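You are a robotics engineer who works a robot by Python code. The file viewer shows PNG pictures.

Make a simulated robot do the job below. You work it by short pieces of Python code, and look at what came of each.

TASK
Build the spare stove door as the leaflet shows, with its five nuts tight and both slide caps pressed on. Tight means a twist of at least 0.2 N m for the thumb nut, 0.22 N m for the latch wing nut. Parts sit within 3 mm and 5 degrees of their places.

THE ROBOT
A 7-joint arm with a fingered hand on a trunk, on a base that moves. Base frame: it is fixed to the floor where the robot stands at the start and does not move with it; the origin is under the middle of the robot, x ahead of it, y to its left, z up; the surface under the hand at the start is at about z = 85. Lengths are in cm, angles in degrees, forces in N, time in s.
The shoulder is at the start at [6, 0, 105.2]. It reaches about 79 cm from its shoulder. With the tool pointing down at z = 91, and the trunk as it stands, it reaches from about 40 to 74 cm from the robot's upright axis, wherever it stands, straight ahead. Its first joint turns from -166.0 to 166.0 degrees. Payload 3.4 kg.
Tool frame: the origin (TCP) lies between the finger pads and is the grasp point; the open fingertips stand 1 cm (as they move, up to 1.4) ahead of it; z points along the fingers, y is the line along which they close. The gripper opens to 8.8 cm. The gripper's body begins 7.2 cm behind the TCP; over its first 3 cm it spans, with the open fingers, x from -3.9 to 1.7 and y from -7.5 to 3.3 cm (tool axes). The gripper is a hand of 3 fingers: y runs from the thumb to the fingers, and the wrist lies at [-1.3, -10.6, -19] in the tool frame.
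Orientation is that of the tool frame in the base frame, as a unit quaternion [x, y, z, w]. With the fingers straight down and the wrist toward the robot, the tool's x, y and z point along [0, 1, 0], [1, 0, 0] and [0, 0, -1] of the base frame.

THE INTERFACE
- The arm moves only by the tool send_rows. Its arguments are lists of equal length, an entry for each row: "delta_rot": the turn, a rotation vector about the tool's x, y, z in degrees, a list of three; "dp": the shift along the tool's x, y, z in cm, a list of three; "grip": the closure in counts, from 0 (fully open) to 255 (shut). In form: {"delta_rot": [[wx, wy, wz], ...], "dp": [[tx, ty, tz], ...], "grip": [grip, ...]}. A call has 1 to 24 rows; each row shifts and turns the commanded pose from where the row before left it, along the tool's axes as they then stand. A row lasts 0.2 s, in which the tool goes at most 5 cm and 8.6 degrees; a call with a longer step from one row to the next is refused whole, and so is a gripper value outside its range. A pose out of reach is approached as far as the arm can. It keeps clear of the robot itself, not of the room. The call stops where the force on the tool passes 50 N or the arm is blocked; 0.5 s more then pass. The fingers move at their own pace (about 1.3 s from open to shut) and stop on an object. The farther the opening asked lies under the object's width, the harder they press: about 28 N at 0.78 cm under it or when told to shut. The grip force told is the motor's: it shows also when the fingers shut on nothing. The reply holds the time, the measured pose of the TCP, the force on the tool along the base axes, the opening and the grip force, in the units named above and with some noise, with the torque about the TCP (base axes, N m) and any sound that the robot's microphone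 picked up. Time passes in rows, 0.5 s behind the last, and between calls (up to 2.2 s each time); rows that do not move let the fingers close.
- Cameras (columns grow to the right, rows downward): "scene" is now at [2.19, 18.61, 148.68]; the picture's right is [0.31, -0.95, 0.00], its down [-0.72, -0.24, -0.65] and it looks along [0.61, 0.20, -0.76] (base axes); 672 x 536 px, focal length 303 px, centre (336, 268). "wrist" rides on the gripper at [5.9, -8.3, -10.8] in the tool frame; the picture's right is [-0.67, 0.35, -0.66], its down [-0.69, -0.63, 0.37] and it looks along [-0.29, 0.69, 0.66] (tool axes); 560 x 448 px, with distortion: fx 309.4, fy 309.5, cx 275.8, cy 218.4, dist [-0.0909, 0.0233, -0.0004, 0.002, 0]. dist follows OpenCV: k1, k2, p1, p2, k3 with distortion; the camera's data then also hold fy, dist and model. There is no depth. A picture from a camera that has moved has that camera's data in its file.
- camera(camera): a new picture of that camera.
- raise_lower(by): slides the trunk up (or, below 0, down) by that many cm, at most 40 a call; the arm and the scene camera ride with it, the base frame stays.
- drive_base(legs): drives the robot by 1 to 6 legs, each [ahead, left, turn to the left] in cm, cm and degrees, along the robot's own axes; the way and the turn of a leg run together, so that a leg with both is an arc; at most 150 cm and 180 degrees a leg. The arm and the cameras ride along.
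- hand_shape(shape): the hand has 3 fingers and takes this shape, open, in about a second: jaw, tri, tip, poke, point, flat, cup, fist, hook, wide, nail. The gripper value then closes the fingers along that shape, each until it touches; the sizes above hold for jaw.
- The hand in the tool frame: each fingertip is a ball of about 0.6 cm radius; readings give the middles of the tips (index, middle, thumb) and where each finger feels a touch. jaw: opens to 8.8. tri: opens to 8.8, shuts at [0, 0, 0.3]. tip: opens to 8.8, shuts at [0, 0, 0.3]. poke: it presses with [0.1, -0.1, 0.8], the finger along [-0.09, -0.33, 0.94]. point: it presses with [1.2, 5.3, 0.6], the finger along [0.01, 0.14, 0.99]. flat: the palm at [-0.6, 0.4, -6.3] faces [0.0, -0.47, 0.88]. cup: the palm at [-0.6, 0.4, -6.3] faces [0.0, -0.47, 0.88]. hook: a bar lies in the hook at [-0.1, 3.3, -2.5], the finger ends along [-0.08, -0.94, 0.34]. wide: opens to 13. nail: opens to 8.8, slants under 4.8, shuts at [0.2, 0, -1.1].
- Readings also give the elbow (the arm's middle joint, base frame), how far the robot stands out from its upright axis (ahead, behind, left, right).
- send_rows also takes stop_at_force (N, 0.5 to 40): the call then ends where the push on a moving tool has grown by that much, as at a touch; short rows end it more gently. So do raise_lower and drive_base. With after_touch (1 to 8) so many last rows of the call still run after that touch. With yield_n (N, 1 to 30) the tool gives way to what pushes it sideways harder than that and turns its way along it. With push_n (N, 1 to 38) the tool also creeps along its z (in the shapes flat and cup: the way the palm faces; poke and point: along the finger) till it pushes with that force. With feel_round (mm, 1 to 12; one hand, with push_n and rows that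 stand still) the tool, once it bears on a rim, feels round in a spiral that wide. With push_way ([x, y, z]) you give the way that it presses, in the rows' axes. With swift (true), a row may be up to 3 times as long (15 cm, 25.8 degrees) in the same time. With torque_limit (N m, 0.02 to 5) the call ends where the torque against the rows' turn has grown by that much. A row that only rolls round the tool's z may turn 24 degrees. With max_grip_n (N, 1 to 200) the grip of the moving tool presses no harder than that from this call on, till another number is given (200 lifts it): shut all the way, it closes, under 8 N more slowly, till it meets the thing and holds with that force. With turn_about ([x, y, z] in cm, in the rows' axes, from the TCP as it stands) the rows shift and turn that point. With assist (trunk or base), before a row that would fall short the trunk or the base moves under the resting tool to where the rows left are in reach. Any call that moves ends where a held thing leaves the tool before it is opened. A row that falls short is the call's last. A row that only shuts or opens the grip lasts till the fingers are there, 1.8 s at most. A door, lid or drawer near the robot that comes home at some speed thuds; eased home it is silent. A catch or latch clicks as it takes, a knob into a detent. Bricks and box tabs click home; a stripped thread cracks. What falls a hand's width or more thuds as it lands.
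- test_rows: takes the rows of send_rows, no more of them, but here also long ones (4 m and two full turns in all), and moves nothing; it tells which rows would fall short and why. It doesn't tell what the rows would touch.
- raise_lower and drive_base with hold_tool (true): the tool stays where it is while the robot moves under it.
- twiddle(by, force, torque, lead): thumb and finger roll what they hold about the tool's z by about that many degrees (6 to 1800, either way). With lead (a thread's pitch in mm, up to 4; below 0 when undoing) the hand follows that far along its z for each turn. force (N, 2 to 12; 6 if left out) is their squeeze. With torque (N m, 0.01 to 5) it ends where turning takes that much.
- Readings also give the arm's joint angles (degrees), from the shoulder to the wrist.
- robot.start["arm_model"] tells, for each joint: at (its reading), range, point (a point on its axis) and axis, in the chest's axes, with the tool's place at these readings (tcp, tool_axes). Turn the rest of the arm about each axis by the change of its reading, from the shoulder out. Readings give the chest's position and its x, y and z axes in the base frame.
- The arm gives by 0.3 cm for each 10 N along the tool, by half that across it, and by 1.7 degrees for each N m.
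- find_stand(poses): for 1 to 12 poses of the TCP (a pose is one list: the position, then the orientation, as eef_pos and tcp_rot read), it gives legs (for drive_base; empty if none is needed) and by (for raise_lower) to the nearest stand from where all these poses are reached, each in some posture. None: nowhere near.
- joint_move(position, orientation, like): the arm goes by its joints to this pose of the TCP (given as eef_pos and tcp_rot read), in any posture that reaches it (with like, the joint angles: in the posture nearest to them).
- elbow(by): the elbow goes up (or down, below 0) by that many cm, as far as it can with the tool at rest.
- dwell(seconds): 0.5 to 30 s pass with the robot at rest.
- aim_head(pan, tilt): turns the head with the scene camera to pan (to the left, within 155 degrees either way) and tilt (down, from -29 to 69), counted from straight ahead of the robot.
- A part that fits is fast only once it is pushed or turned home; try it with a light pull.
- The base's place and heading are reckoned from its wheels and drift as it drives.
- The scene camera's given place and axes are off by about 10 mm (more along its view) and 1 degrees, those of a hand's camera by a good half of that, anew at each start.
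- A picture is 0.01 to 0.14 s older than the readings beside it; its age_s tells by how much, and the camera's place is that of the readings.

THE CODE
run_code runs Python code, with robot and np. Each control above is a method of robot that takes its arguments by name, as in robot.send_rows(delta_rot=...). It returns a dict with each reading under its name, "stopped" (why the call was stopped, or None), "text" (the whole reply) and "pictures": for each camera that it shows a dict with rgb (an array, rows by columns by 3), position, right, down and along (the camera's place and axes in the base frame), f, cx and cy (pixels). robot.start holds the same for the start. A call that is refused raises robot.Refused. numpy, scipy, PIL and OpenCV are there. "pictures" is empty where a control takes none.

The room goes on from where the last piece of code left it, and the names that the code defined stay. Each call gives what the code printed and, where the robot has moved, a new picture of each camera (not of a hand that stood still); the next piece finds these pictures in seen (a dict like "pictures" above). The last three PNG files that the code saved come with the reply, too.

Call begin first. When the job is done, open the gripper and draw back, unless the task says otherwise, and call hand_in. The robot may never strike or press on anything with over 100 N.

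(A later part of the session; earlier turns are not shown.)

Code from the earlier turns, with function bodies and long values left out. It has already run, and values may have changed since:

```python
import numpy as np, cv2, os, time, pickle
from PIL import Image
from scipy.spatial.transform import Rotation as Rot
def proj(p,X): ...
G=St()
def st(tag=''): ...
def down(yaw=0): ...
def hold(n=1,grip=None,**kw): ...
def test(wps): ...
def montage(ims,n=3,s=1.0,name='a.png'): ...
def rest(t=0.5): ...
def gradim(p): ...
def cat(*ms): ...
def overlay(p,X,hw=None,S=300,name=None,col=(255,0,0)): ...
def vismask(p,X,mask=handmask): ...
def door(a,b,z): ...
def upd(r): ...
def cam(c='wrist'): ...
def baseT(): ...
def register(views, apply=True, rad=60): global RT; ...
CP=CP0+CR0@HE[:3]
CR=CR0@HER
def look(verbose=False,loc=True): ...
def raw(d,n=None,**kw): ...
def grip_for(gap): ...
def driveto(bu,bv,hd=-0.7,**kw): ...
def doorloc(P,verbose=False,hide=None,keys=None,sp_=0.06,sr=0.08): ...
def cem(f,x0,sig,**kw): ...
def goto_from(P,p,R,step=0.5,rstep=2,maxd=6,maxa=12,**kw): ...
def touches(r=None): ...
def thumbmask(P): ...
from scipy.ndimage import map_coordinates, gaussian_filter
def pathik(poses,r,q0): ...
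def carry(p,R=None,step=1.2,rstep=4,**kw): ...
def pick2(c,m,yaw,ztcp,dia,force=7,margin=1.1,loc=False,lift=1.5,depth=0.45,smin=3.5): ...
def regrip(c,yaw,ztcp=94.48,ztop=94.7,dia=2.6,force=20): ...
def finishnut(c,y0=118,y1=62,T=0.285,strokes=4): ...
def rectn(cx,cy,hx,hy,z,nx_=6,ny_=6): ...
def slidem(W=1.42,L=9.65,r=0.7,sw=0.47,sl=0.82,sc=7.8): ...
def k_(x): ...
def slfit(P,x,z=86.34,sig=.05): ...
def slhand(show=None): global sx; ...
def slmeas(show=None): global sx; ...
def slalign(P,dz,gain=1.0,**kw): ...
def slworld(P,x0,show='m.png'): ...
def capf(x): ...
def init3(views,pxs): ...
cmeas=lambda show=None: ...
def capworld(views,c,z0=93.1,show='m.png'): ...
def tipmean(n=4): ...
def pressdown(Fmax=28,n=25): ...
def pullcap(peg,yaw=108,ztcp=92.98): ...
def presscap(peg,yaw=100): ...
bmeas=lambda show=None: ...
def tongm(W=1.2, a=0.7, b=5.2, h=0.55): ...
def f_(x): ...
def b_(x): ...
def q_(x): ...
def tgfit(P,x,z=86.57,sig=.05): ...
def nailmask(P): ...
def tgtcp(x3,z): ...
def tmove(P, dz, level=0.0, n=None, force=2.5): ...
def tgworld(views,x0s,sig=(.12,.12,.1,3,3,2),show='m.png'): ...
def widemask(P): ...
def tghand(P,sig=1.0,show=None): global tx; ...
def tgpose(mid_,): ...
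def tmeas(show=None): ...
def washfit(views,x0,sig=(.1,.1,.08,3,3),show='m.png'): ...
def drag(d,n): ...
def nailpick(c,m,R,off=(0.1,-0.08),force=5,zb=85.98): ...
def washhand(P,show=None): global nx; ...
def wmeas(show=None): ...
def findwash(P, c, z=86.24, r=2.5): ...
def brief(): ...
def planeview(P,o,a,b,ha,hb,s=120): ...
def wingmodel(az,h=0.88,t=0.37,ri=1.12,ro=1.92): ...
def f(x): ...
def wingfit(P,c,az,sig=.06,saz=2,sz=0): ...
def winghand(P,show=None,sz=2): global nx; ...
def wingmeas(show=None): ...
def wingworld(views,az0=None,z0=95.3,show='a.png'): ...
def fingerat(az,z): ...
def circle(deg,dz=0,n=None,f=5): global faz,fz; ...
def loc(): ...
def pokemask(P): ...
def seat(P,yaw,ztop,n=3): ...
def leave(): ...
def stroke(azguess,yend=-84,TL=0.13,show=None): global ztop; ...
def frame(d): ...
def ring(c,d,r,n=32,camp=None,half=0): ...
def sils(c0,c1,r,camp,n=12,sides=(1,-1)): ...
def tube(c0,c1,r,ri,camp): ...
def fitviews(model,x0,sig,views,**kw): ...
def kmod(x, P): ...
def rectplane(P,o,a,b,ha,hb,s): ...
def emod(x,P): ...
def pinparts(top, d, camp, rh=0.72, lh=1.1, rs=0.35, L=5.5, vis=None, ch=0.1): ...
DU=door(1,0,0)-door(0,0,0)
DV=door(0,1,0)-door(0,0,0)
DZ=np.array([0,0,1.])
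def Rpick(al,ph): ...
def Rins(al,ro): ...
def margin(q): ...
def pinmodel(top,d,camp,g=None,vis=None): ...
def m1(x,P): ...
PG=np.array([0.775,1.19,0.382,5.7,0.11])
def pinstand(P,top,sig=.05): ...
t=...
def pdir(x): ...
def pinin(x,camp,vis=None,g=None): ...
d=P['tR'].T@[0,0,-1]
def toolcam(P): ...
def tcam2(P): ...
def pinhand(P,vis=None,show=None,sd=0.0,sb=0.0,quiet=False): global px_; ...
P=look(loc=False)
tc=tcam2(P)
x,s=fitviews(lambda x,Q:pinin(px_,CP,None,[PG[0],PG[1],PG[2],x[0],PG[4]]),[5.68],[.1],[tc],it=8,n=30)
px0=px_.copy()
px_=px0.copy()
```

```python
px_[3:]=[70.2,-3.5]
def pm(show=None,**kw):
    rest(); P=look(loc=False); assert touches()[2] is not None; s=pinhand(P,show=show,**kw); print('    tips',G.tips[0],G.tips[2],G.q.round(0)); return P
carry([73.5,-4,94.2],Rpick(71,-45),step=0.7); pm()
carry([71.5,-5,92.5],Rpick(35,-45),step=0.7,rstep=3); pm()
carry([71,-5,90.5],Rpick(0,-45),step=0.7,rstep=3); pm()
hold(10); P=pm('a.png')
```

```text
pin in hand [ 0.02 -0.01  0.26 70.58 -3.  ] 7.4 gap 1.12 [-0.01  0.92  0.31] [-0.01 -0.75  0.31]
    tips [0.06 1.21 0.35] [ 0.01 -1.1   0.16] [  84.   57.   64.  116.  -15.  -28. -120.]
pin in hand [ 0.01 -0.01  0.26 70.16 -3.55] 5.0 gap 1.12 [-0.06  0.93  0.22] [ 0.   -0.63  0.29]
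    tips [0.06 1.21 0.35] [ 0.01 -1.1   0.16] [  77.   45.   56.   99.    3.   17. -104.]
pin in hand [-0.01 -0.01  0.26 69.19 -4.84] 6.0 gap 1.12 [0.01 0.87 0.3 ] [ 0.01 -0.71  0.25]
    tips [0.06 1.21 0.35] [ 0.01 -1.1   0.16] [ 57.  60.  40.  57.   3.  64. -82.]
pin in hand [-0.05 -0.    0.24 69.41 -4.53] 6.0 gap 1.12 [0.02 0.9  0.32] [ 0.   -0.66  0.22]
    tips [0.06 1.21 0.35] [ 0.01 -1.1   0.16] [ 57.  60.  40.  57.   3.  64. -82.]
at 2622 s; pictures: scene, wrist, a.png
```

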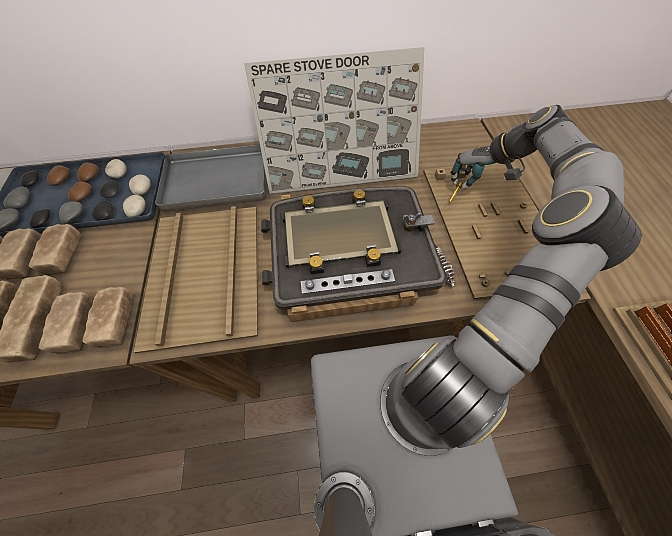

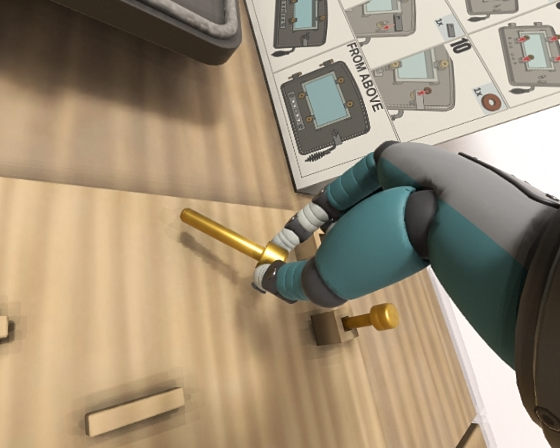

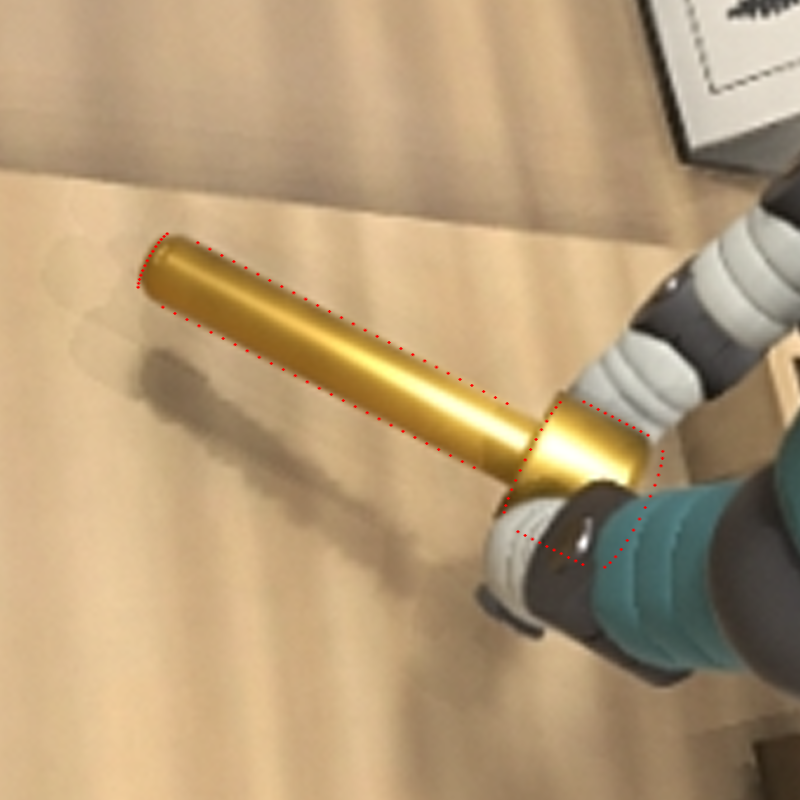

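```python
Rtr=Rpick(-8,-45)
print(test([([72,0,97],Rtr),([72.5,12,97],Rtr)]))
carry([72,0,97],Rtr,step=1,rstep=3); carry([72.5,12,97],Rtr,step=1); P=pm()
print([k for k in P.keys()]); tc=tcam2(P); print([k for k in tc.keys()])
driveto(17.0,54.5,stop_at_force=8); st(); P=pm('a.png')
```

```text
every row is in reach
fingertips at the last pose, as now bent (base frame): [[63.3, 39.6, 96.7], [64.0, 37.8, 101.8], [62.4, 37.5, 96.8]]
pin in hand [-0.07 -0.    0.23 69.05 -5.02] 5.6 gap 1.12 [0.03 0.84 0.27] [ 0.03 -0.74  0.28]
    tips [0.06 1.21 0.35] [ 0.01 -1.1   0.16] [ 48.  44.  44.  74.   8.  59. -63.]
['position', 'right', 'down', 'along', 'f', 'cx', 'cy', 'fy', 'dist', 'model', 'age_s', 'rgb', 'tp', 'tR', 'cam', 'q', 'base', 'tips', 'id', 'gap', 'mask']
['position', 'right', 'down', 'along', 'f', 'cx', 'cy', 'fy', 'dist', 'model', 'age_s', 'rgb', 'tp', 'tR', 'cam', 'q', 'base', 'tips', 'id', 'gap', 'mask', 'gx', 'gy', 'gm']
base [16.477 54.199 -0.869] None touch: [[-0.02, 0.88, 0.23], -, [0.03, -0.67, 0.4]]
 p [72.55 46.93 97.05] yaw 45.0 tilt 8.4 F [ 0.3  0.5 -0.7] T [-0.01  0.02  0.  ] gap 1.12 gf 6.1 stop: None touch: [[-0.02, 0.88, 0.23], -, [0.03, -0.67, 0.4]]
pin in hand [-0.06 -0.    0.23 69.06 -5.01] 5.6 gap 1.12 [0.02 0.89 0.22] [ 0.   -0.65  0.3 ]
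    tips [0.06 1.21 0.35] [ 0.01 -1.1   0.16] [ 48.  44.  44.  74.   8.  59. -63.]
at 2636 s; pictures: scene, wrist, a.png
```

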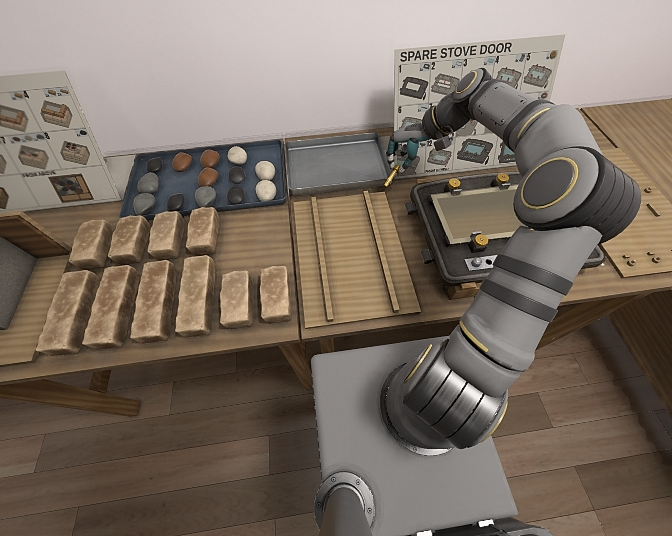

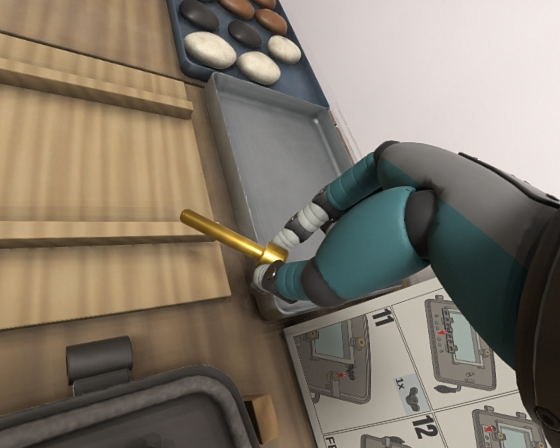

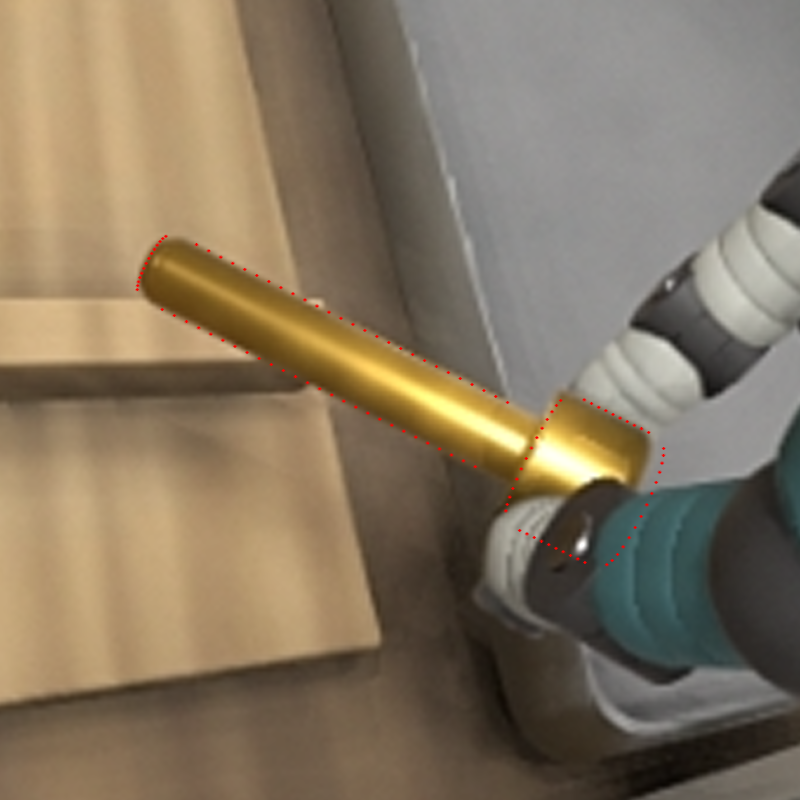

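```python
P0=P
print(test([([68,47,96],Rins(80,20)),([66,47,95],Rins(70,60))]))
carry([68,47,96],Rins(80,20),step=1,rstep=3); P1=pm()
carry([66,47,95],Rins(70,60),step=1,rstep=3); P2=pm('a.png')
register([P0,P1,P2]); print(baseT())
for ro in (55,62):
    print(test([(door(12.5,16.95,93),Rins(69,ro)),(door(12.5,16.95,90.7),Rins(69,ro))]), pathik([(door(12.5,16.95,90.7),Rins(69,ro))],G.r,G.q))
```

```text
every row is in reach
fingertips at the last pose, as now bent (base frame): [[43.3, 68.7, 93.8], [44.3, 72.8, 97.4], [43.7, 67.7, 95.8]]
pin in hand [-0.07 -0.    0.23 68.67 -5.52] 3.9 gap 1.12 [-0.04  0.88  0.31] [-0.01 -0.66  0.33]
    tips [0.06 1.21 0.35] [ 0.01 -1.1   0.16] [ 33.  48.  41.  62. -12.  86. -85.]
pin in hand [-0.06 -0.01  0.24 69.05 -5.01] 6.1 gap 1.12 [0.   0.88 0.3 ] [-0.06 -0.75  0.29]
    tips [0.06 1.21 0.35] [ 0.01 -1.1   0.16] [ 11.  48.  25.  66. -35.  91. -59.]
register [ 0.289  0.126 -0.106  0.001] n [56, 15, 22] median px 0.47
[16.811 54.397 -0.976]
would fall short: row 1 (row 1: the arm is stretched; short by 0.5 cm and 0.0 degrees; another posture of the arm reaches the last pose; with assist the robot looks for a place from which the rows are in reach)
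fingertips at the last pose, as now bent (base frame): [[49.6, 68.7, 89.6], [50.8, 72.5, 93.4], [50.1, 67.6, 91.5]] [(array([  3.,  79.,  23.,  14., -38., 106., -75.]), np.float64(0.08))]
would fall short: row 1 (row 1: the arm is stretched; short by 0.4 cm and 0.0 degrees; another posture of the arm reaches the last pose; with assist the robot looks for a place from which the rows are in reach)
fingertips at the last pose, as now bent (base frame): [[49.6, 68.6, 89.5], [50.7, 72.8, 92.9], [50.0, 67.7, 91.6]] [(array([  1.,  80.,  20.,  14., -42., 106., -72.]), np.float64(0.04))]
at 2644 s; pictures: scene, wrist, a.png
```

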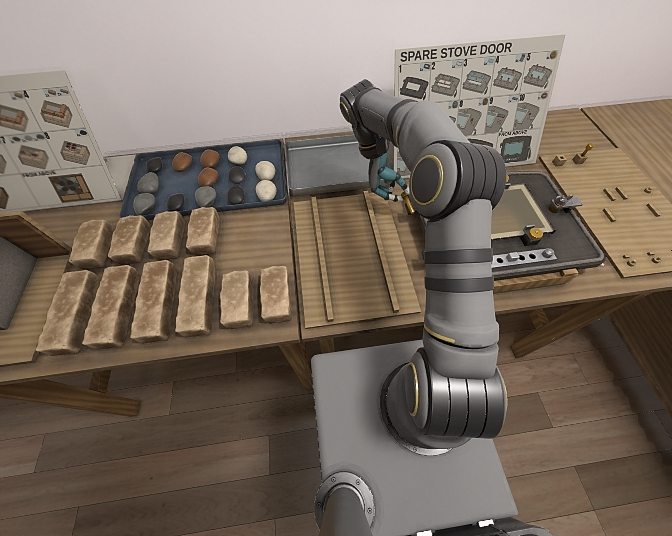

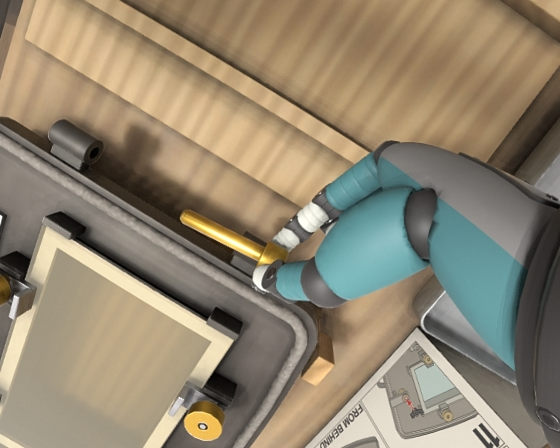

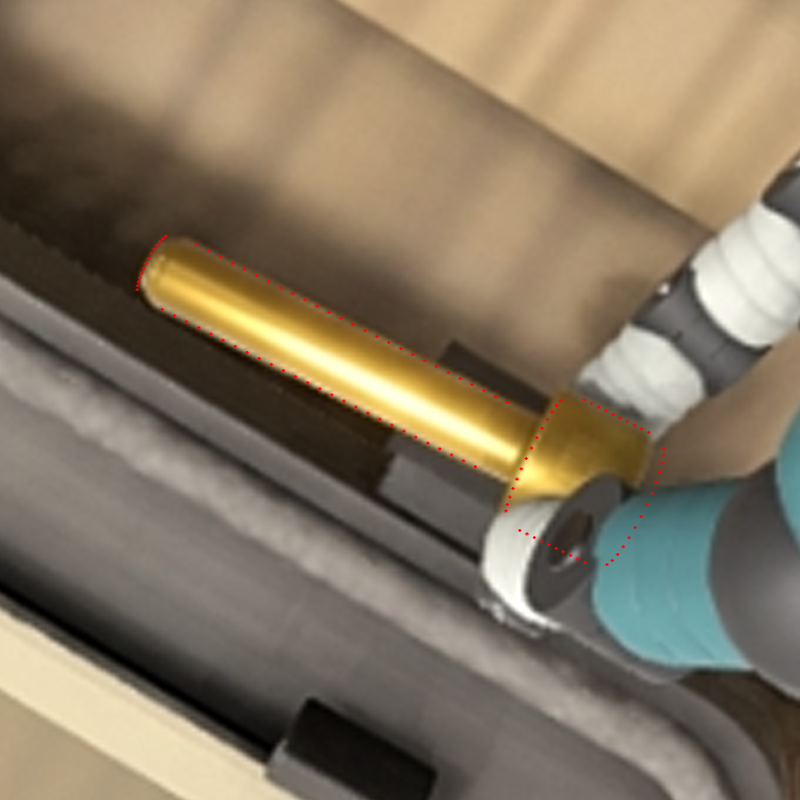

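```python
def gold(P):
    Q={k:v for k,v in P.items() if k not in('gx','gy','gm')}; f=P['rgb'].astype(float)+8
    g=np.clip((np.log(f[...,0])+np.log(f[...,1]))/2-np.log(f[...,2]),0,0.95)*260
    Q['rgb']=np.repeat(g[...,None],3,2).clip(0,255).astype(np.uint8); return Q
def pinmodel(top,d,camp,g=None,vis=None):
    rh,lh,rs,L,ch=g if g is not None else PG
    top=np.array(top,float); d=np.array(d,float)/np.linalg.norm(d); Lv=vis or L-0.4
    parts=[sils(top+d*(ch+0.05),top+d*(lh-ch-0.05),rh,camp,10),sils(top+d*(lh+0.3),top+d*Lv,rs,camp,int((vis or 5.3)*5))]
    def rim(c,o,r,rr,n_=14,span=1.25):
        w=camp-c; w=w/np.linalg.norm(w); a=w-d*(w@d); a/=np.linalg.norm(a); b=np.cross(d,a); sg=-1 if w@o>0 else 1
        th=np.linspace(-span,span,n_); rad=sg*np.outer(np.cos(th),a)+np.outer(np.sin(th),b); T=np.cross(d,rad)
        n=np.cross(T,w); n/=np.linalg.norm(n,axis=1)[:,None]; n*=np.sign(n@o+1e-3*(n*rad).sum(1))[:,None]
        return c-o*rr+(r-rr)*rad+rr*n,T
    parts+=[rim(top,-d,rh,ch,20),rim(top+d*lh,d,rh,0.03,20)]
    if vis is None: parts.append(rim(top+d*L,d,0.27,0.05,14,1.0))
    return cat(*parts)
ims=[]
for Q in (P0,P1,P2):
    px_=np.array([0.02,0,0.26,67,-3.]); Qg=gold(Q); pinhand(Qg,sd=0.0,sb=.03); pinhand(Qg,sd=0.0,sb=.03); tc=tcam2(Qg); ims.append(overlay(tc,pinin(px_,CP)[0],S=600,hw=75))
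    px_=np.array([0.02,0,0.26,67,-3.]); pinhand(Q,sd=0.0,sb=.03)
montage(ims,3,1,'a.png')
```

```text
pin in hand [ 0.05 -0.04  0.31 64.34 -0.67] 8.9 gap 1.12 [0.   0.88 0.3 ] [-0.06 -0.75  0.29]
pin in hand [ 0.05 -0.04  0.31 64.34 -0.67] 8.9 gap 1.12 [0.   0.88 0.3 ] [-0.06 -0.75  0.29]
pin in hand [ 0.04 -0.01  0.28 65.59 -2.42] 5.6 gap 1.12 [0.   0.88 0.3 ] [-0.06 -0.75  0.29]
pin in hand [ 0.02 -0.04  0.29 63.47 -0.86] 8.0 gap 1.12 [0.   0.88 0.3 ] [-0.06 -0.75  0.29]
pin in hand [ 0.02 -0.04  0.29 63.47 -0.85] 8.0 gap 1.12 [0.   0.88 0.3 ] [-0.06 -0.75  0.29]
pin in hand [ 0.03 -0.02  0.28 63.69 -1.45] 4.3 gap 1.12 [0.   0.88 0.3 ] [-0.06 -0.75  0.29]
pin in hand [ 0.09 -0.05  0.32 65.75 -2.65] 7.4 gap 1.12 [0.   0.88 0.3 ] [-0.06 -0.75  0.29]
pin in hand [ 0.09 -0.05  0.32 65.75 -2.65] 7.4 gap 1.12 [0.   0.88 0.3 ] [-0.06 -0.75  0.29]
pin in hand [ 0.02 -0.01  0.27 64.79 -2.36] 6.1 gap 1.12 [0.   0.88 0.3 ] [-0.06 -0.75  0.29]
at 2644 s; pictures: a.png
```

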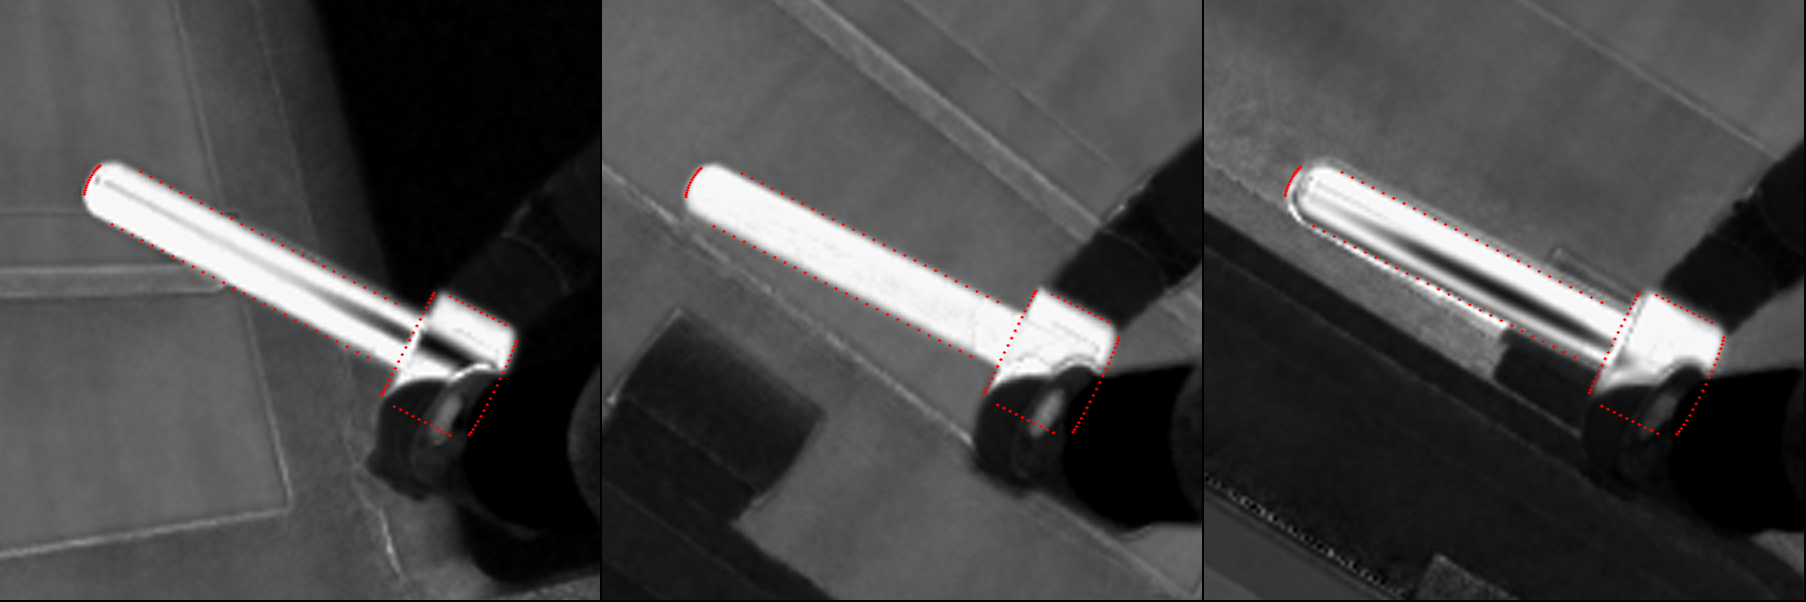

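```python
px_=np.array([0.04,-0.02,0.29,65,-2.])
print(test([([60,52,95],Rins(85,25)),([57,57,92.5],down(100)),([57,57,92.5],down(120))]))
carry([60,52,95],Rins(85,25),step=1,rstep=3); carry([57,57,92.5],down(100),step=1,rstep=3)
upd(robot.aim_head(pan=-12,tilt=52))
SV=[]
for p,y in (([57,57,92.5],102),([57,58,92.5],112),([57,59,92.5],122)):
    carry(p,down(y),step=1,rstep=3); rest(); P=look(loc=False); S=cam('scene'); S['tp'],S['tR']=P['tp'],P['tR']; SV.append((P,S))
def pinworld(P,x=None):
    x=px_ if x is None else x; d=P['tR']@pdir(x); return P['tp']+P['tR']@x[:3]-0.6*d,d
montage([overlay(S,pinmodel(*pinworld(S),S['position'])[0][::3],S=600,hw=25) for P,S in SV],3,1,'a.png')
```

```text
every row is in reach
fingertips at the last pose, as now bent (base frame): [[30.0, 74.4, 92.3], [31.6, 74.1, 97.6], [31.8, 73.0, 92.4]]
at 2654 s; pictures: scene, wrist, a.png
```

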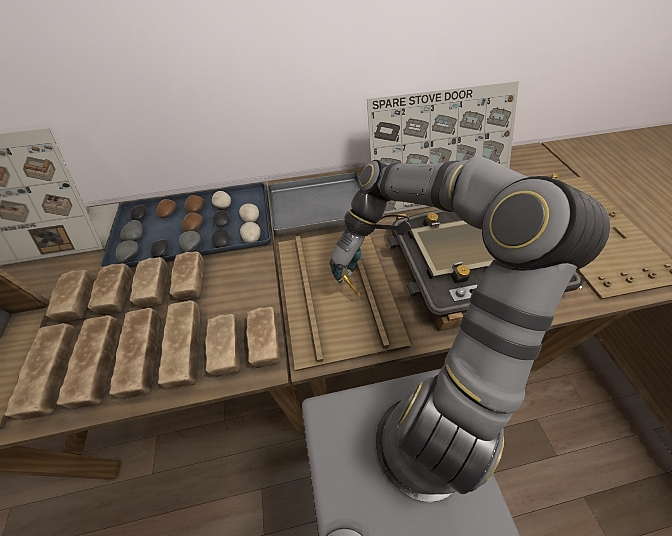

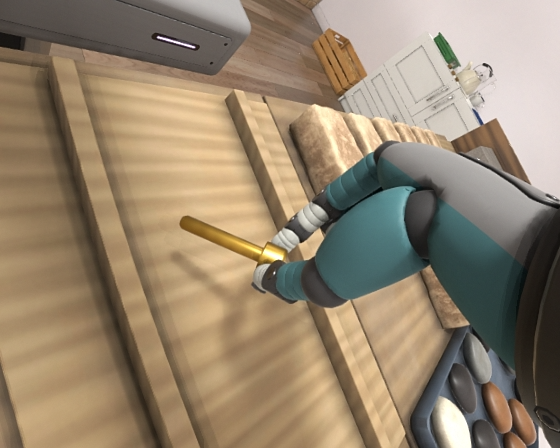

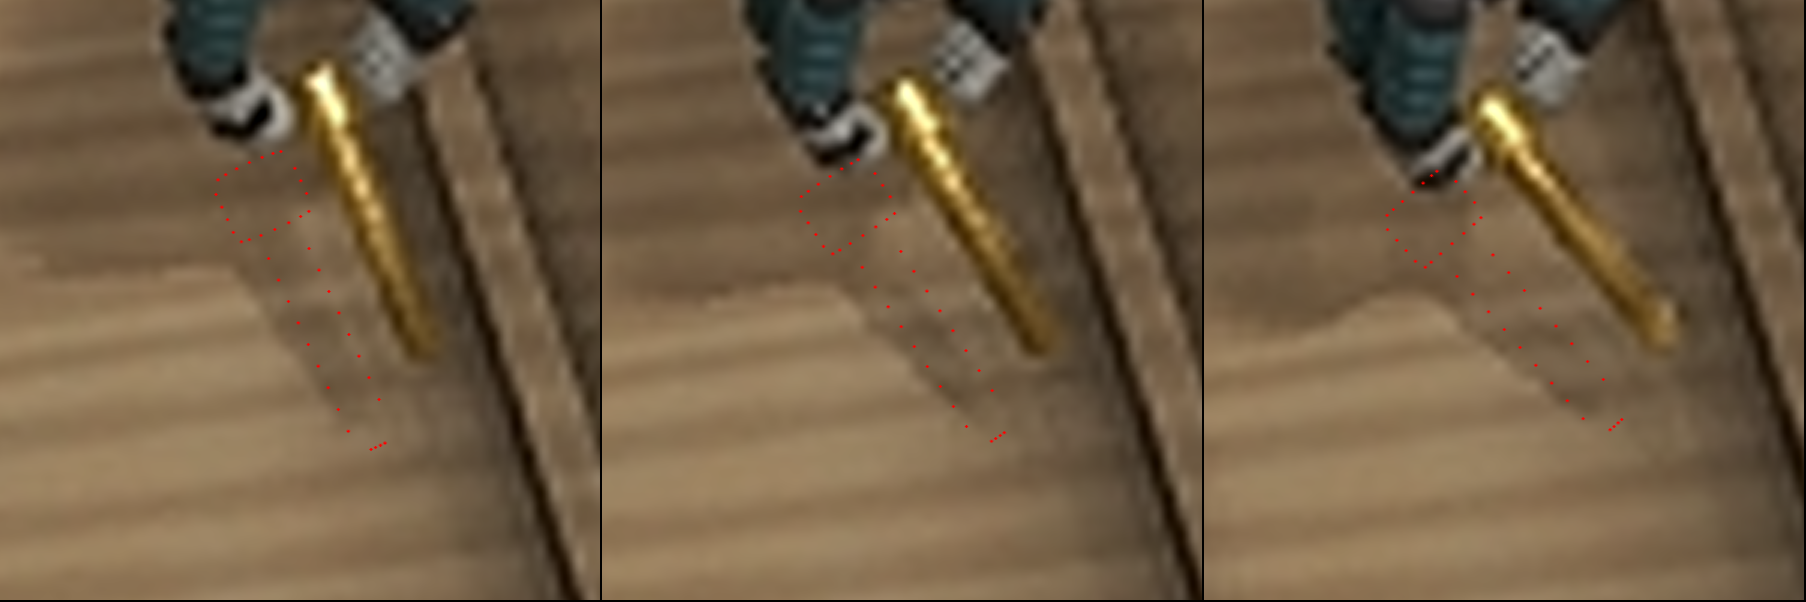

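```python
def lsq_dir(S,top,d):
    # centre line of the shaft from colour, across the predicted axis, in the scene picture
    f=S['rgb'].astype(float)+8; g=(np.log(f[...,0])+np.log(f[...,1]))/2-np.log(f[...,2]); y=f[...,0]+f[...,1]-2*f[...,2]
    pts=np.array(proj(S,np.array([top,top+5.7*d]))); c=pts.mean(0).round().astype(int)
    sub=y[c[1]-25:c[1]+25,c[0]-25:c[0]+25]; gg=g[c[1]-25:c[1]+25,c[0]-25:c[0]+25]
    return pts,c,sub,gg
ims=[]
for P,S in SV:
    pinhand(gold(P),sb=0.0); top,d=pinworld(S); pts,c,sub,gg=lsq_dir(S,top,d)
    m=gg>0.9; w=np.clip(gg-0.78,0,0.35)
    from scipy.ndimage import label,binary_dilation
    lb,n=label(m); k=np.argmax(np.bincount(lb.ravel())[1:])+1; w=w*binary_dilation(lb==k,iterations=2)
    Y,X=np.mgrid[:50,:50]; mx,my=(w*X).sum()/w.sum(),(w*Y).sum()/w.sum(); C=np.cov(np.c_[(X-mx).ravel(),(Y-my).ravel()].T,aweights=w.ravel()); ev=np.linalg.eigh(C)[1][:,1]; ev*=np.sign(ev[1])
    dd=pts[1]-pts[0]; print('seen angle %.1f predicted %.1f'%(np.degrees(np.arctan2(ev[0],ev[1])),np.degrees(np.arctan2(dd[0],dd[1]))))
    ims.append(np.kron(np.clip(gg*170,0,255),np.ones((12,12))).astype(np.uint8))
Image.fromarray(np.hstack(ims)).save('a.png')
```

```text
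pin in hand [-0.01 -0.04  0.28 63.35 -4.18] 8.2 gap 1.12 [0.06 0.85 0.33] [ 0.   -0.66  0.32]
seen angle 21.4 predicted 26.5
pin in hand [-0.05 -0.02  0.25 63.15 -4.45] 8.3 gap 1.12 [0.06 0.85 0.33] [ 0.   -0.66  0.32]
seen angle 28.0 predicted 34.9
pin in hand [-0.06 -0.02  0.25 63.12 -4.48] 8.2 gap 1.12 [0.06 0.85 0.33] [ 0.   -0.66  0.32]
seen angle 49.1 predicted 43.0
at 2654 s; pictures: a.png
```

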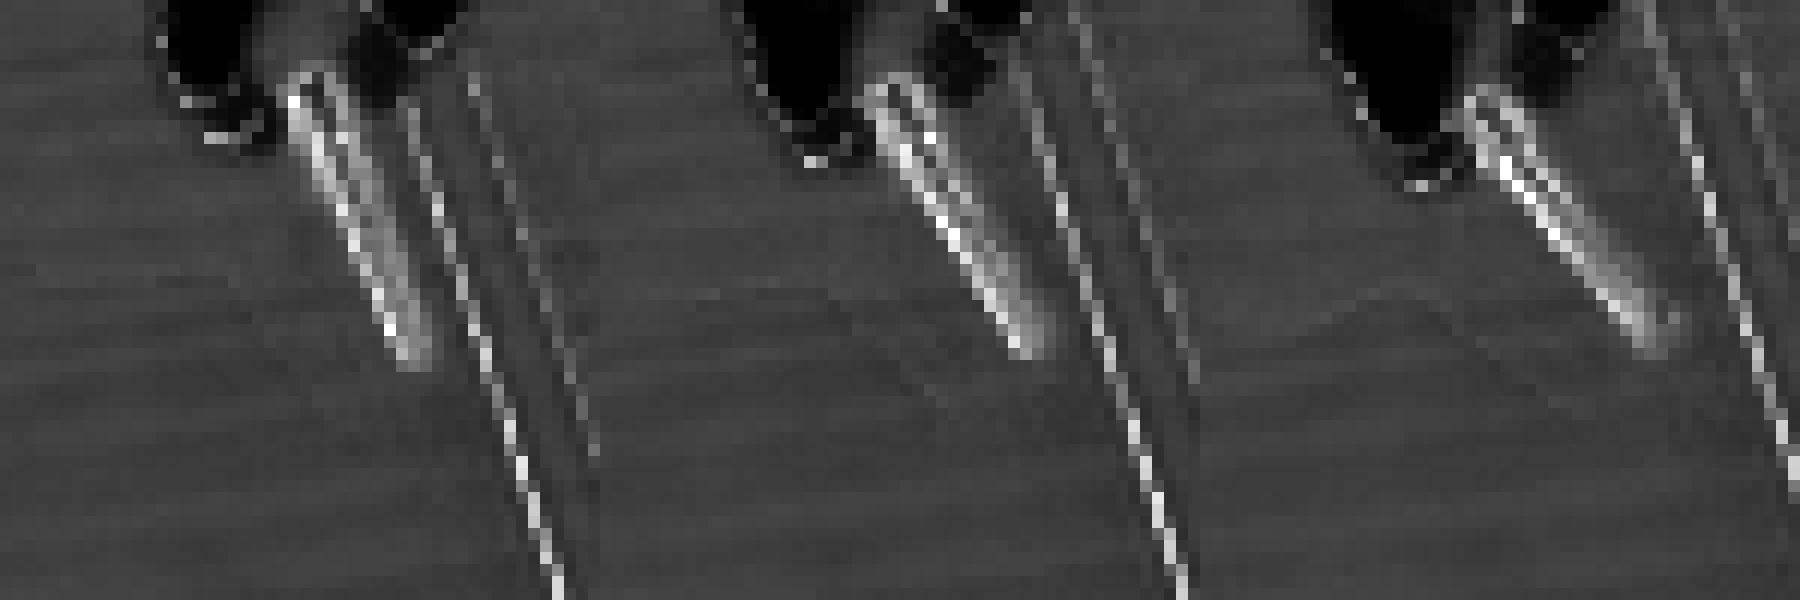

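```python
from scipy.optimize import least_squares
def sceneline(S,x):
    f=S['rgb'].astype(float); y=(f[...,0]+f[...,1]-2*f[...,2])/(f.sum(2)**0.5+1e-6); top,d=pinworld(S,x); p=np.array(proj(S,np.array([top+0.8*d,top+5.2*d])))
    def val(z):
        a=p[0]+z[:2]; ang=np.arctan2(*(p[1]-p[0]))+z[2]; t=np.array([np.sin(ang),np.cos(ang)]); n=np.array([t[1],-t[0]]); L=np.linalg.norm(p[1]-p[0])
        s=np.linspace(0,L,30); o=np.linspace(-1.3,1.3,7); Q=a+s[:,None,None]*t+o[None,:,None]*n
        return map_coordinates(y,[Q[...,1].ravel(),Q[...,0].ravel()],order=3,prefilter=False).mean()
    z,s=max([cem(val,[a,b,0],[2,2,.1],it=14,n=60) for a,b in ((0,0),(4,-7),(-4,-7))],key=lambda o:o[1])
    return np.degrees(np.arctan2(*(p[1]-p[0]))+z[2]),z
def predang(S,x):
    top,d=pinworld(S,x); p=np.array(proj(S,np.array([top+0.8*d,top+5.2*d]))); return np.degrees(np.arctan2(*(p[1]-p[0])))
angs=[sceneline(S,px_) for P,S in SV]; print(angs,[predang(S,px_) for P,S in SV])
d0=pdir(px_); w=px_[:3]+2.5*d0-CP; w-=d0*(w@d0); w/=np.linalg.norm(w)
def along(t): d=d0+t*w; d/=np.linalg.norm(d); return np.r_[px_[:3],np.degrees(np.arctan2(d[0],d[2])),np.degrees(np.arcsin(d[1]))]
for (P,S),(a,z) in zip(SV,angs):
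    t=least_squares(lambda t:predang(S,along(t[0]))-a,[0.]).x[0]; print(round(t,3),along(t).round(1))
P=SV[-1][0]; keep=px_.copy(); pinhand(gold(P),sb=.04); pinhand(gold(P),sb=.02); px_=keep.copy()
```

```text
[(np.float64(23.186217601994322), array([ 4.416, -8.314, -0.061])), (np.float64(30.297096942783707), array([ 4.414, -8.667, -0.08 ])), (np.float64(37.45271961351465), array([ 4.698, -8.503, -0.098]))] [np.float64(26.686331511648945), np.float64(34.881991439899274), np.float64(43.042312703491426)]
0.076 [-0.1 -0.   0.2 59.6 -1.9]
0.095 [-0.1 -0.   0.2 58.8 -1.2]
0.111 [-0.1 -0.   0.2 58.  -0.6]
pin in hand [ 0.02 -0.03  0.29 59.48 -1.67] 9.0 gap 1.12 [0.06 0.85 0.33] [ 0.   -0.66  0.32]
pin in hand [ 0.03 -0.04  0.3  59.02 -1.15] 9.0 gap 1.12 [0.06 0.85 0.33] [ 0.   -0.66  0.32]
at 2654 s; pictures: none, as the robot has not moved
```

```python
px_=np.array([0.03,-0.035,0.295,59.0,-1.2]); RO=62
KN=[door(-7.01,16.95,90.73),door(7.01,16.95,90.68)]
def Ralign(ro=None):
    R=Rins(px_[3],RO if ro is None else ro); d=R@pdir(px_); ax=np.cross(d,-DU); return Rot.from_rotvec(ax).as_matrix()@R
def tipoff(): return px_[:3]+(PG[3]-0.6)*pdir(px_)
def pinmeas(k,show=None,sb=.02,vis=None):
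    rest(); P=look(loc=False); assert touches()[2] is not None and touches()[0] is not None
    s=pinhand(gold(P),sb=sb,vis=vis,quiet=True); top,d=pinworld(P); P['mask']=thumbmask(P)
    X=doorloc(P,hide=np.vstack([ring(top,d,1.0)[0],ring(top+5.8*d,d,0.6)[0]])); top,d=pinworld(P)
    # knuckle in the same picture, with the pin masked out
    m=(P['mask']>0).astype(np.uint8)*255; hull=cv2.convexHull(np.array(proj(P,np.vstack([ring(top,d,0.55)[0],ring(top+(vis or 5.85)*d,d,0.52)[0]]))).astype(np.int32)); cv2.fillConvexPoly(m,hull,0); Q=dict(P); Q['mask']=m
    w=KN[k]-P['position']; w-=DU*(w@DU); w/=np.linalg.norm(w); a=np.cross(-DU,w)
    km=lambda x,Q:tube(KN[k]+x[0]*DU+x[1]*a-2.8*DU,KN[k]+x[0]*DU+x[1]*a,0.845,0.39,Q['position'])
    x,sk=fitviews(km,[0,0],[.05,.05],[Q],it=8,n=40); K=KN[k]+x[0]*DU+x[1]*a
    tip=top+PG[3]*d; e=tip-K; P.update(K=K,tip=tip,w=w,a=a,d=d,e=e)
    print('pin',px_.round(2),'%.1f'%s,'| tip: ahead-gap %.2f across %.2f sight %.2f | dir across %.1f sight %.1f'%(e@DU,e@a,e@w,np.degrees(d@a),np.degrees(d@w)),'| knuckle',x.round(2),'%.1f'%sk,'F',G.fm.round(1),'loc',P['dx'][:3].round(2))
    if show: montage([overlay(P,X,S=700,hw=230),overlay(P,np.vstack([km(x,P)[0],pinmodel(top,d,P['position'],vis=vis)[0]]),S=700,hw=100)],2,1,show)
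    return P
R=Ralign(); nn=-DV*np.sin(np.radians(RO))-DZ*np.cos(np.radians(RO))
pre=KN[0]+0.9*DU-R@tipoff()
print(test([([58,53,94.5],Rins(85,20)),(pre-3*nn+[0,0,1],R),(pre,R),(pre-5*DU,R)]))
carry([58,53,94.5],Rins(85,20),step=1.2,rstep=4); carry(pre-3*nn+[0,0,1],R,step=1.2,rstep=4)
P=pinmeas(0,'a.png',sb=.04); print(G.q)
```

```text
every row is in reach
fingertips at the last pose, as now bent (base frame): [[32.6, 62.3, 89.5], [34.6, 66.3, 92.8], [33.0, 61.4, 91.6]]
pin [ 0.04 -0.02  0.29 57.15  0.8 ] 7.3 | tip: ahead-gap 0.75 across -1.11 sight -3.29 | dir across -0.4 sight 2.3 | knuckle [0.04 0.01] 4.3 F [-0.  -0.  -0.6] loc [-0.04  0.04  0.03]
[ 14.3  40.7  25.5  83.3 -31.   89.4 -46.3]
at 2660 s; pictures: scene, wrist, a.png
```

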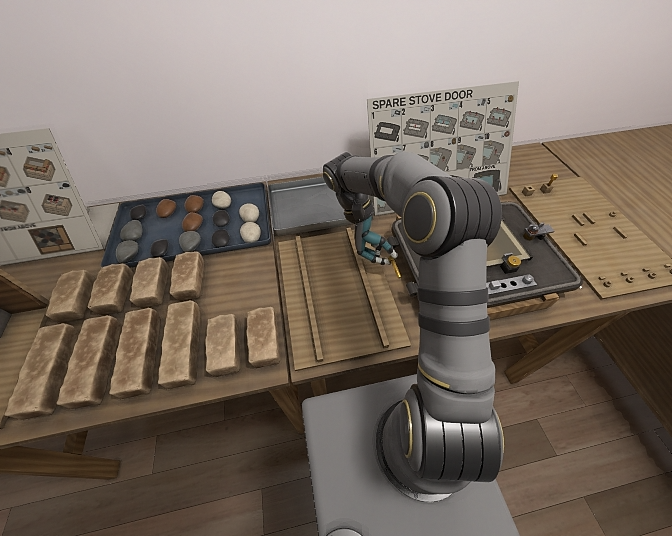

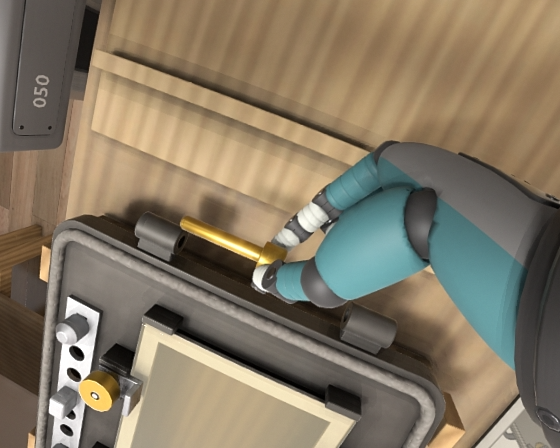

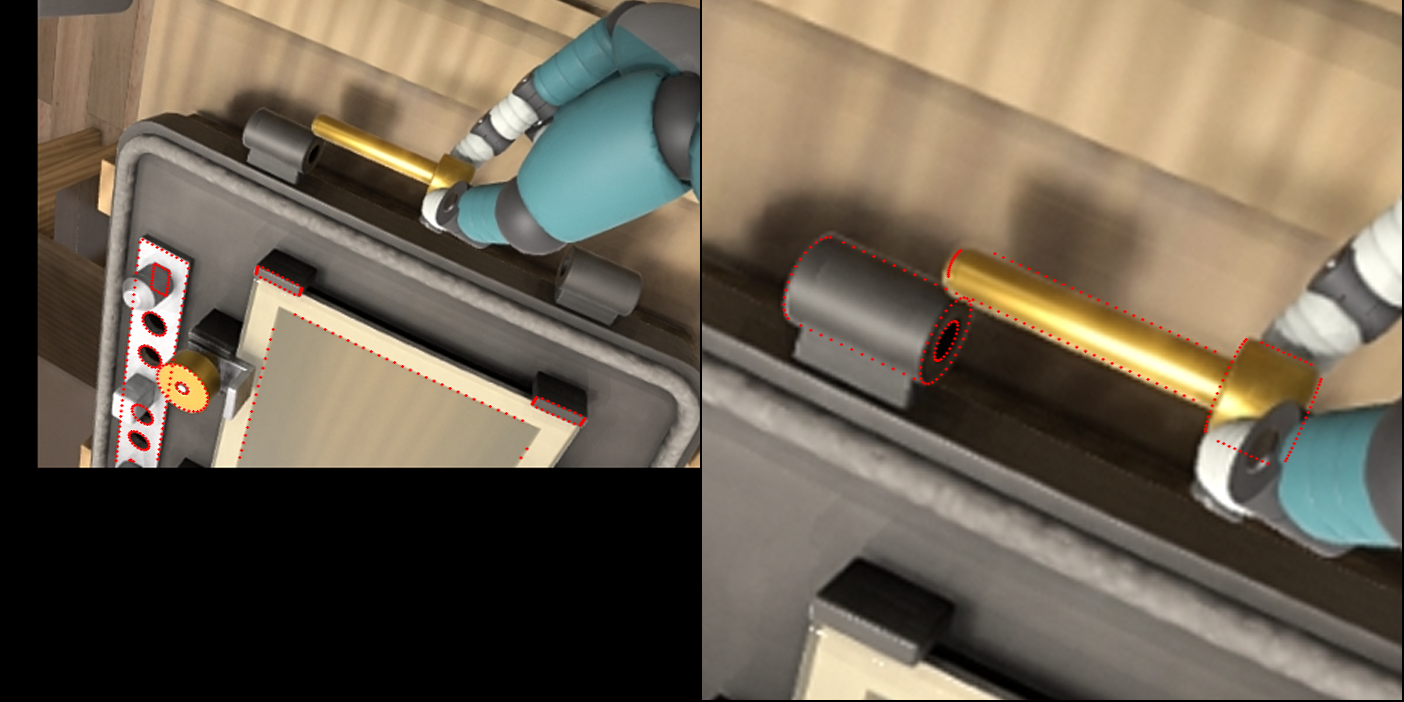

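```python
def pinhand(P,vis=None,show=None,sd=0.0,sb=0.0,quiet=False):
    # free: along the pin, head across the sight line, angle about the pinch axis; sb frees the other angle too
    global px_
    tc=tcam2(P); x0=px_.copy(); d0=pdir(px_); w=x0[:3]+2.5*d0-CP; w-=d0*(w@d0); w/=np.linalg.norm(w); a=np.cross(d0,w)
    un=lambda y:np.r_[x0[:3]+y[0]*d0+y[1]*a,x0[3]+y[2],x0[4]+y[3]]
    y,s=fitviews(lambda y,Q:pinin(un(y),CP,vis),np.zeros(4),[.04,.04,1.5,np.degrees(sb)],[tc],it=14,n=60); px_=un(y)
    if not quiet: print('pin in hand',px_.round(2),'%.1f'%s,'gap',G.gap,touches()[0],touches()[2])
    if show: overlay(tc,pinin(px_,CP,vis)[0],S=800,hw=85,name=show)
    return s
px_=np.array([0.03,-0.035,0.295,59.0,-1.2]); pinhand(gold(P)); pinhand(P)
R=Ralign(); pre=KN[0]+0.6*DU-R@tipoff()
goto_from(P,pre-0.8*nn,R,step=0.7,stop_at_force=3); st(); P=pinmeas(0,sb=0)
raw(P['K']+0.5*DU-P['tip'],n=3,stop_at_force=2.5); st(); P=pinmeas(0,'a.png',sb=0)
```

```text
pin in hand [ 0.05 -0.01  0.28 58.99 -1.2 ] 7.0 gap 1.12 [-0.02  0.93  0.26] [-0.02 -0.69  0.32]
pin in hand [ 0.05 -0.02  0.3  57.81 -1.2 ] 6.2 gap 1.12 [-0.02  0.93  0.26] [-0.02 -0.69  0.32]
 p [58.87 45.9  91.15] yaw 86.1 tilt 65.6 F [ 0.1 -0.4 -0.3] T [ 0.04  0.01 -0.01] gap 1.12 gf 5.6 stop: None touch: [[0.02, 0.87, 0.16], -, [-0.01, -0.68, 0.32]]
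pin [ 0.08 -0.05  0.34 58.55 -1.2 ] 7.1 | tip: ahead-gap 0.54 across -0.47 sight -0.73 | dir across -0.5 sight -0.2 | knuckle [ 0.04 -0.01] 4.3 F [-0.2  0.3 -0.5] loc [-0.03  0.02  0.07]
 p [58.87 45.09 90.6 ] yaw 86.1 tilt 65.6 F [0.6 0.7 0.3] T [ 0.01 -0.    0.01] gap 1.12 gf 5.6 stop: None touch: [[-0.02, 0.94, 0.24], -, [-0.02, -0.74, 0.39]]
pin [ 0.08 -0.04  0.33 58.79 -1.2 ] 6.8 | tip: ahead-gap 0.50 across -0.02 sight 0.18 | dir across -0.7 sight -0.3 | knuckle [0.13 0.03] 4.3 F [ 0.4  0.5 -0.2] loc [-0.07 -0.03  0.03]
at 2664 s; pictures: scene, wrist, a.png
```

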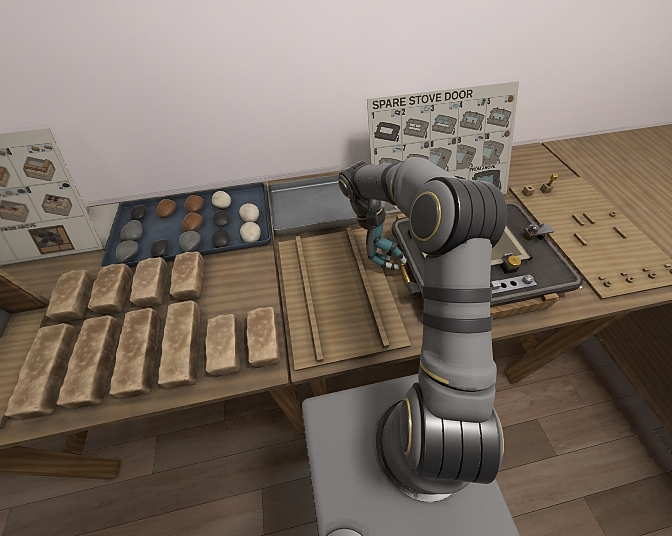

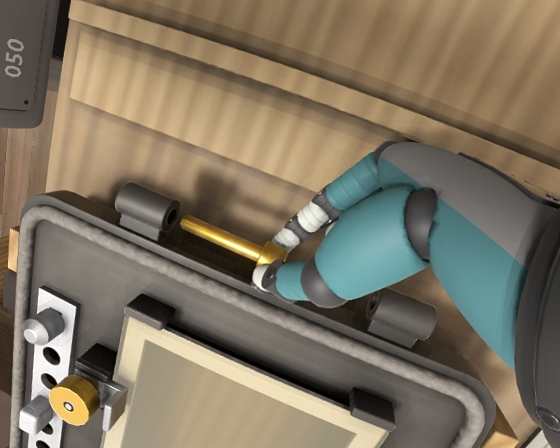

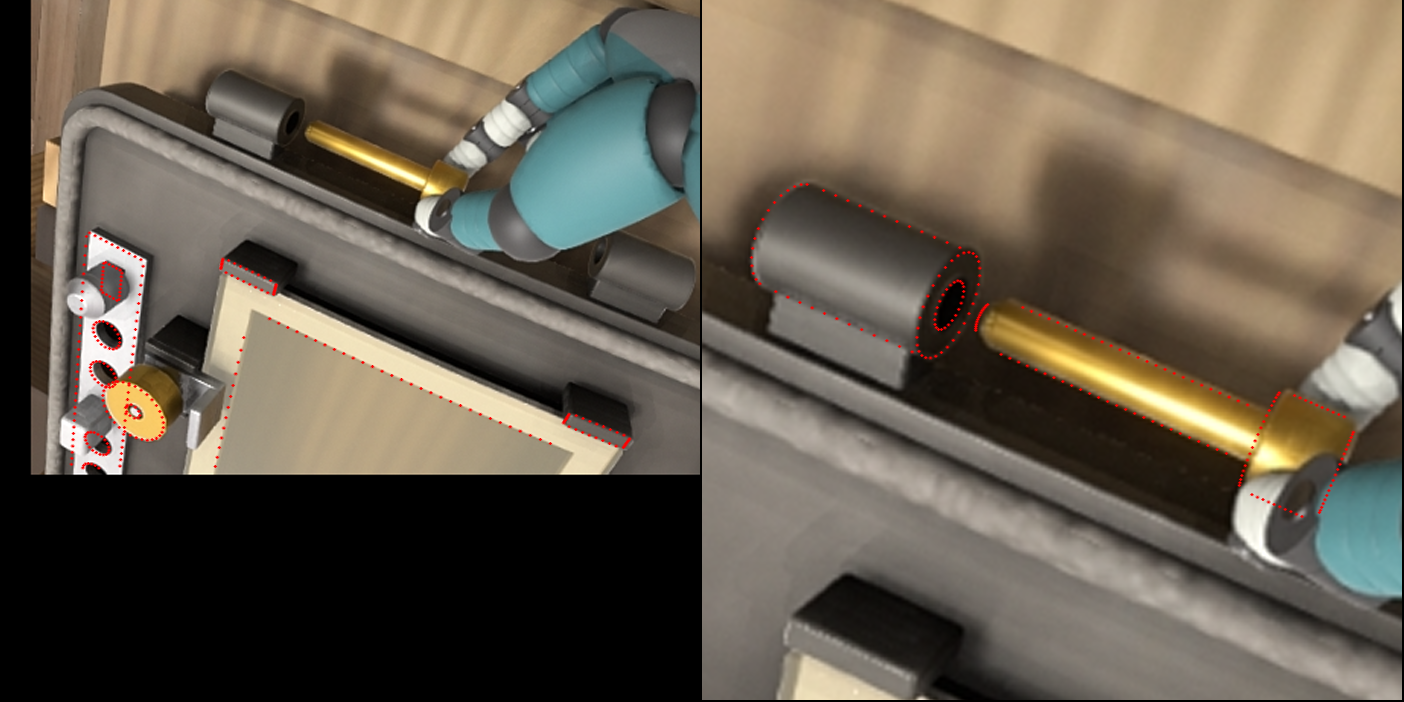

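```python
def pinfit(P,k,show=None,vis=None,others=()):
    global px_
    x0=px_.copy(); s1=pinhand(gold(P),vis=vis,quiet=True); xa=px_.copy(); px_=x0.copy(); s2=pinhand(P,vis=vis,quiet=True); xb=px_.copy(); px_=(xa+xb)/2
    top,d=pinworld(P); m=(thumbmask(P)>0).astype(np.uint8)*255
    for t_,d_,L_ in [(top,d,vis or 5.85)]+list(others):
        cv2.fillConvexPoly(m,cv2.convexHull(np.array(proj(P,np.vstack([ring(t_,d_,0.55)[0],ring(t_+L_*d_,d_,0.52)[0]]))).astype(np.int32)),0)
        cv2.fillConvexPoly(m,cv2.convexHull(np.array(proj(P,np.vstack([ring(t_,d_,0.9)[0],ring(t_+1.3*d_,d_,0.9)[0]]))).astype(np.int32)),0)
    Q=dict(P); Q['mask']=m
    w=KN[k]-P['position']; w-=DU*(w@DU); w/=np.linalg.norm(w); a=np.cross(-DU,w)
    def km(x,Q):
        o=x[0]*DU+x[1]*a+x[2]*w; return cat(*[tube(K+o-2.8*DU,K+o,0.845,0.39,Q['position']) for K in KN])
    x,sk=fitviews(km,[0,0,0],[.05,.05,.1],[Q],it=12,n=50); K=KN[k]+x[0]*DU+x[1]*a+x[2]*w
    tip=top+PG[3]*d; e=tip-K; P.update(K=K,tip=tip,w=w,a=a,d=d,e=e)
    print('pin',px_.round(2),'d-alpha %.1f'%(xa[3]-xb[3]),'| tip gap %.2f across %.2f sight %.2f | dir %.1f %.1f'%(e@DU,e@a,e@w,np.degrees(d@a),np.degrees(d@w)),'| kn',x.round(2),'%.1f'%sk,'F',G.fm.round(1),'loc',P['dx'][:3].round(2))
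    if show:
        X=km(x,P)[0]; X=X[vismask(P,X,m)]
        montage([overlay(P,X,S=800,hw=170),overlay(P,np.vstack([ring(K,DU,0.39)[0],ring(K,DU,0.845)[0],pinmodel(top,d,P['position'],vis=vis)[0]]),S=800,hw=85)],2,1,show)
    return P
def pinmeas(k,show=None,vis=None,others=()):
    rest(); P=look(loc=False); assert touches()[2] is not None and touches()[0] is not None
    top,d=pinworld(P); P['mask']=thumbmask(P); doorloc(P,hide=np.vstack([ring(top,d,1.0)[0],ring(top+5.8*d,d,0.6)[0]]))
    return pinfit(P,k,show,vis,others)
px_[:3]=[0.04,-0.03,0.3]
P=pinfit(P,0,'a.png')
```

```text
pin [ 0.05 -0.03  0.3  58.81 -1.2 ] d-alpha -0.1 | tip gap 0.56 across -0.04 sight 0.17 | dir -0.7 -0.3 | kn [0.12 0.03 0.01] 4.3 F [ 0.4  0.5 -0.2] loc [-0.07 -0.03  0.03]
at 2664 s; pictures: a.png
```

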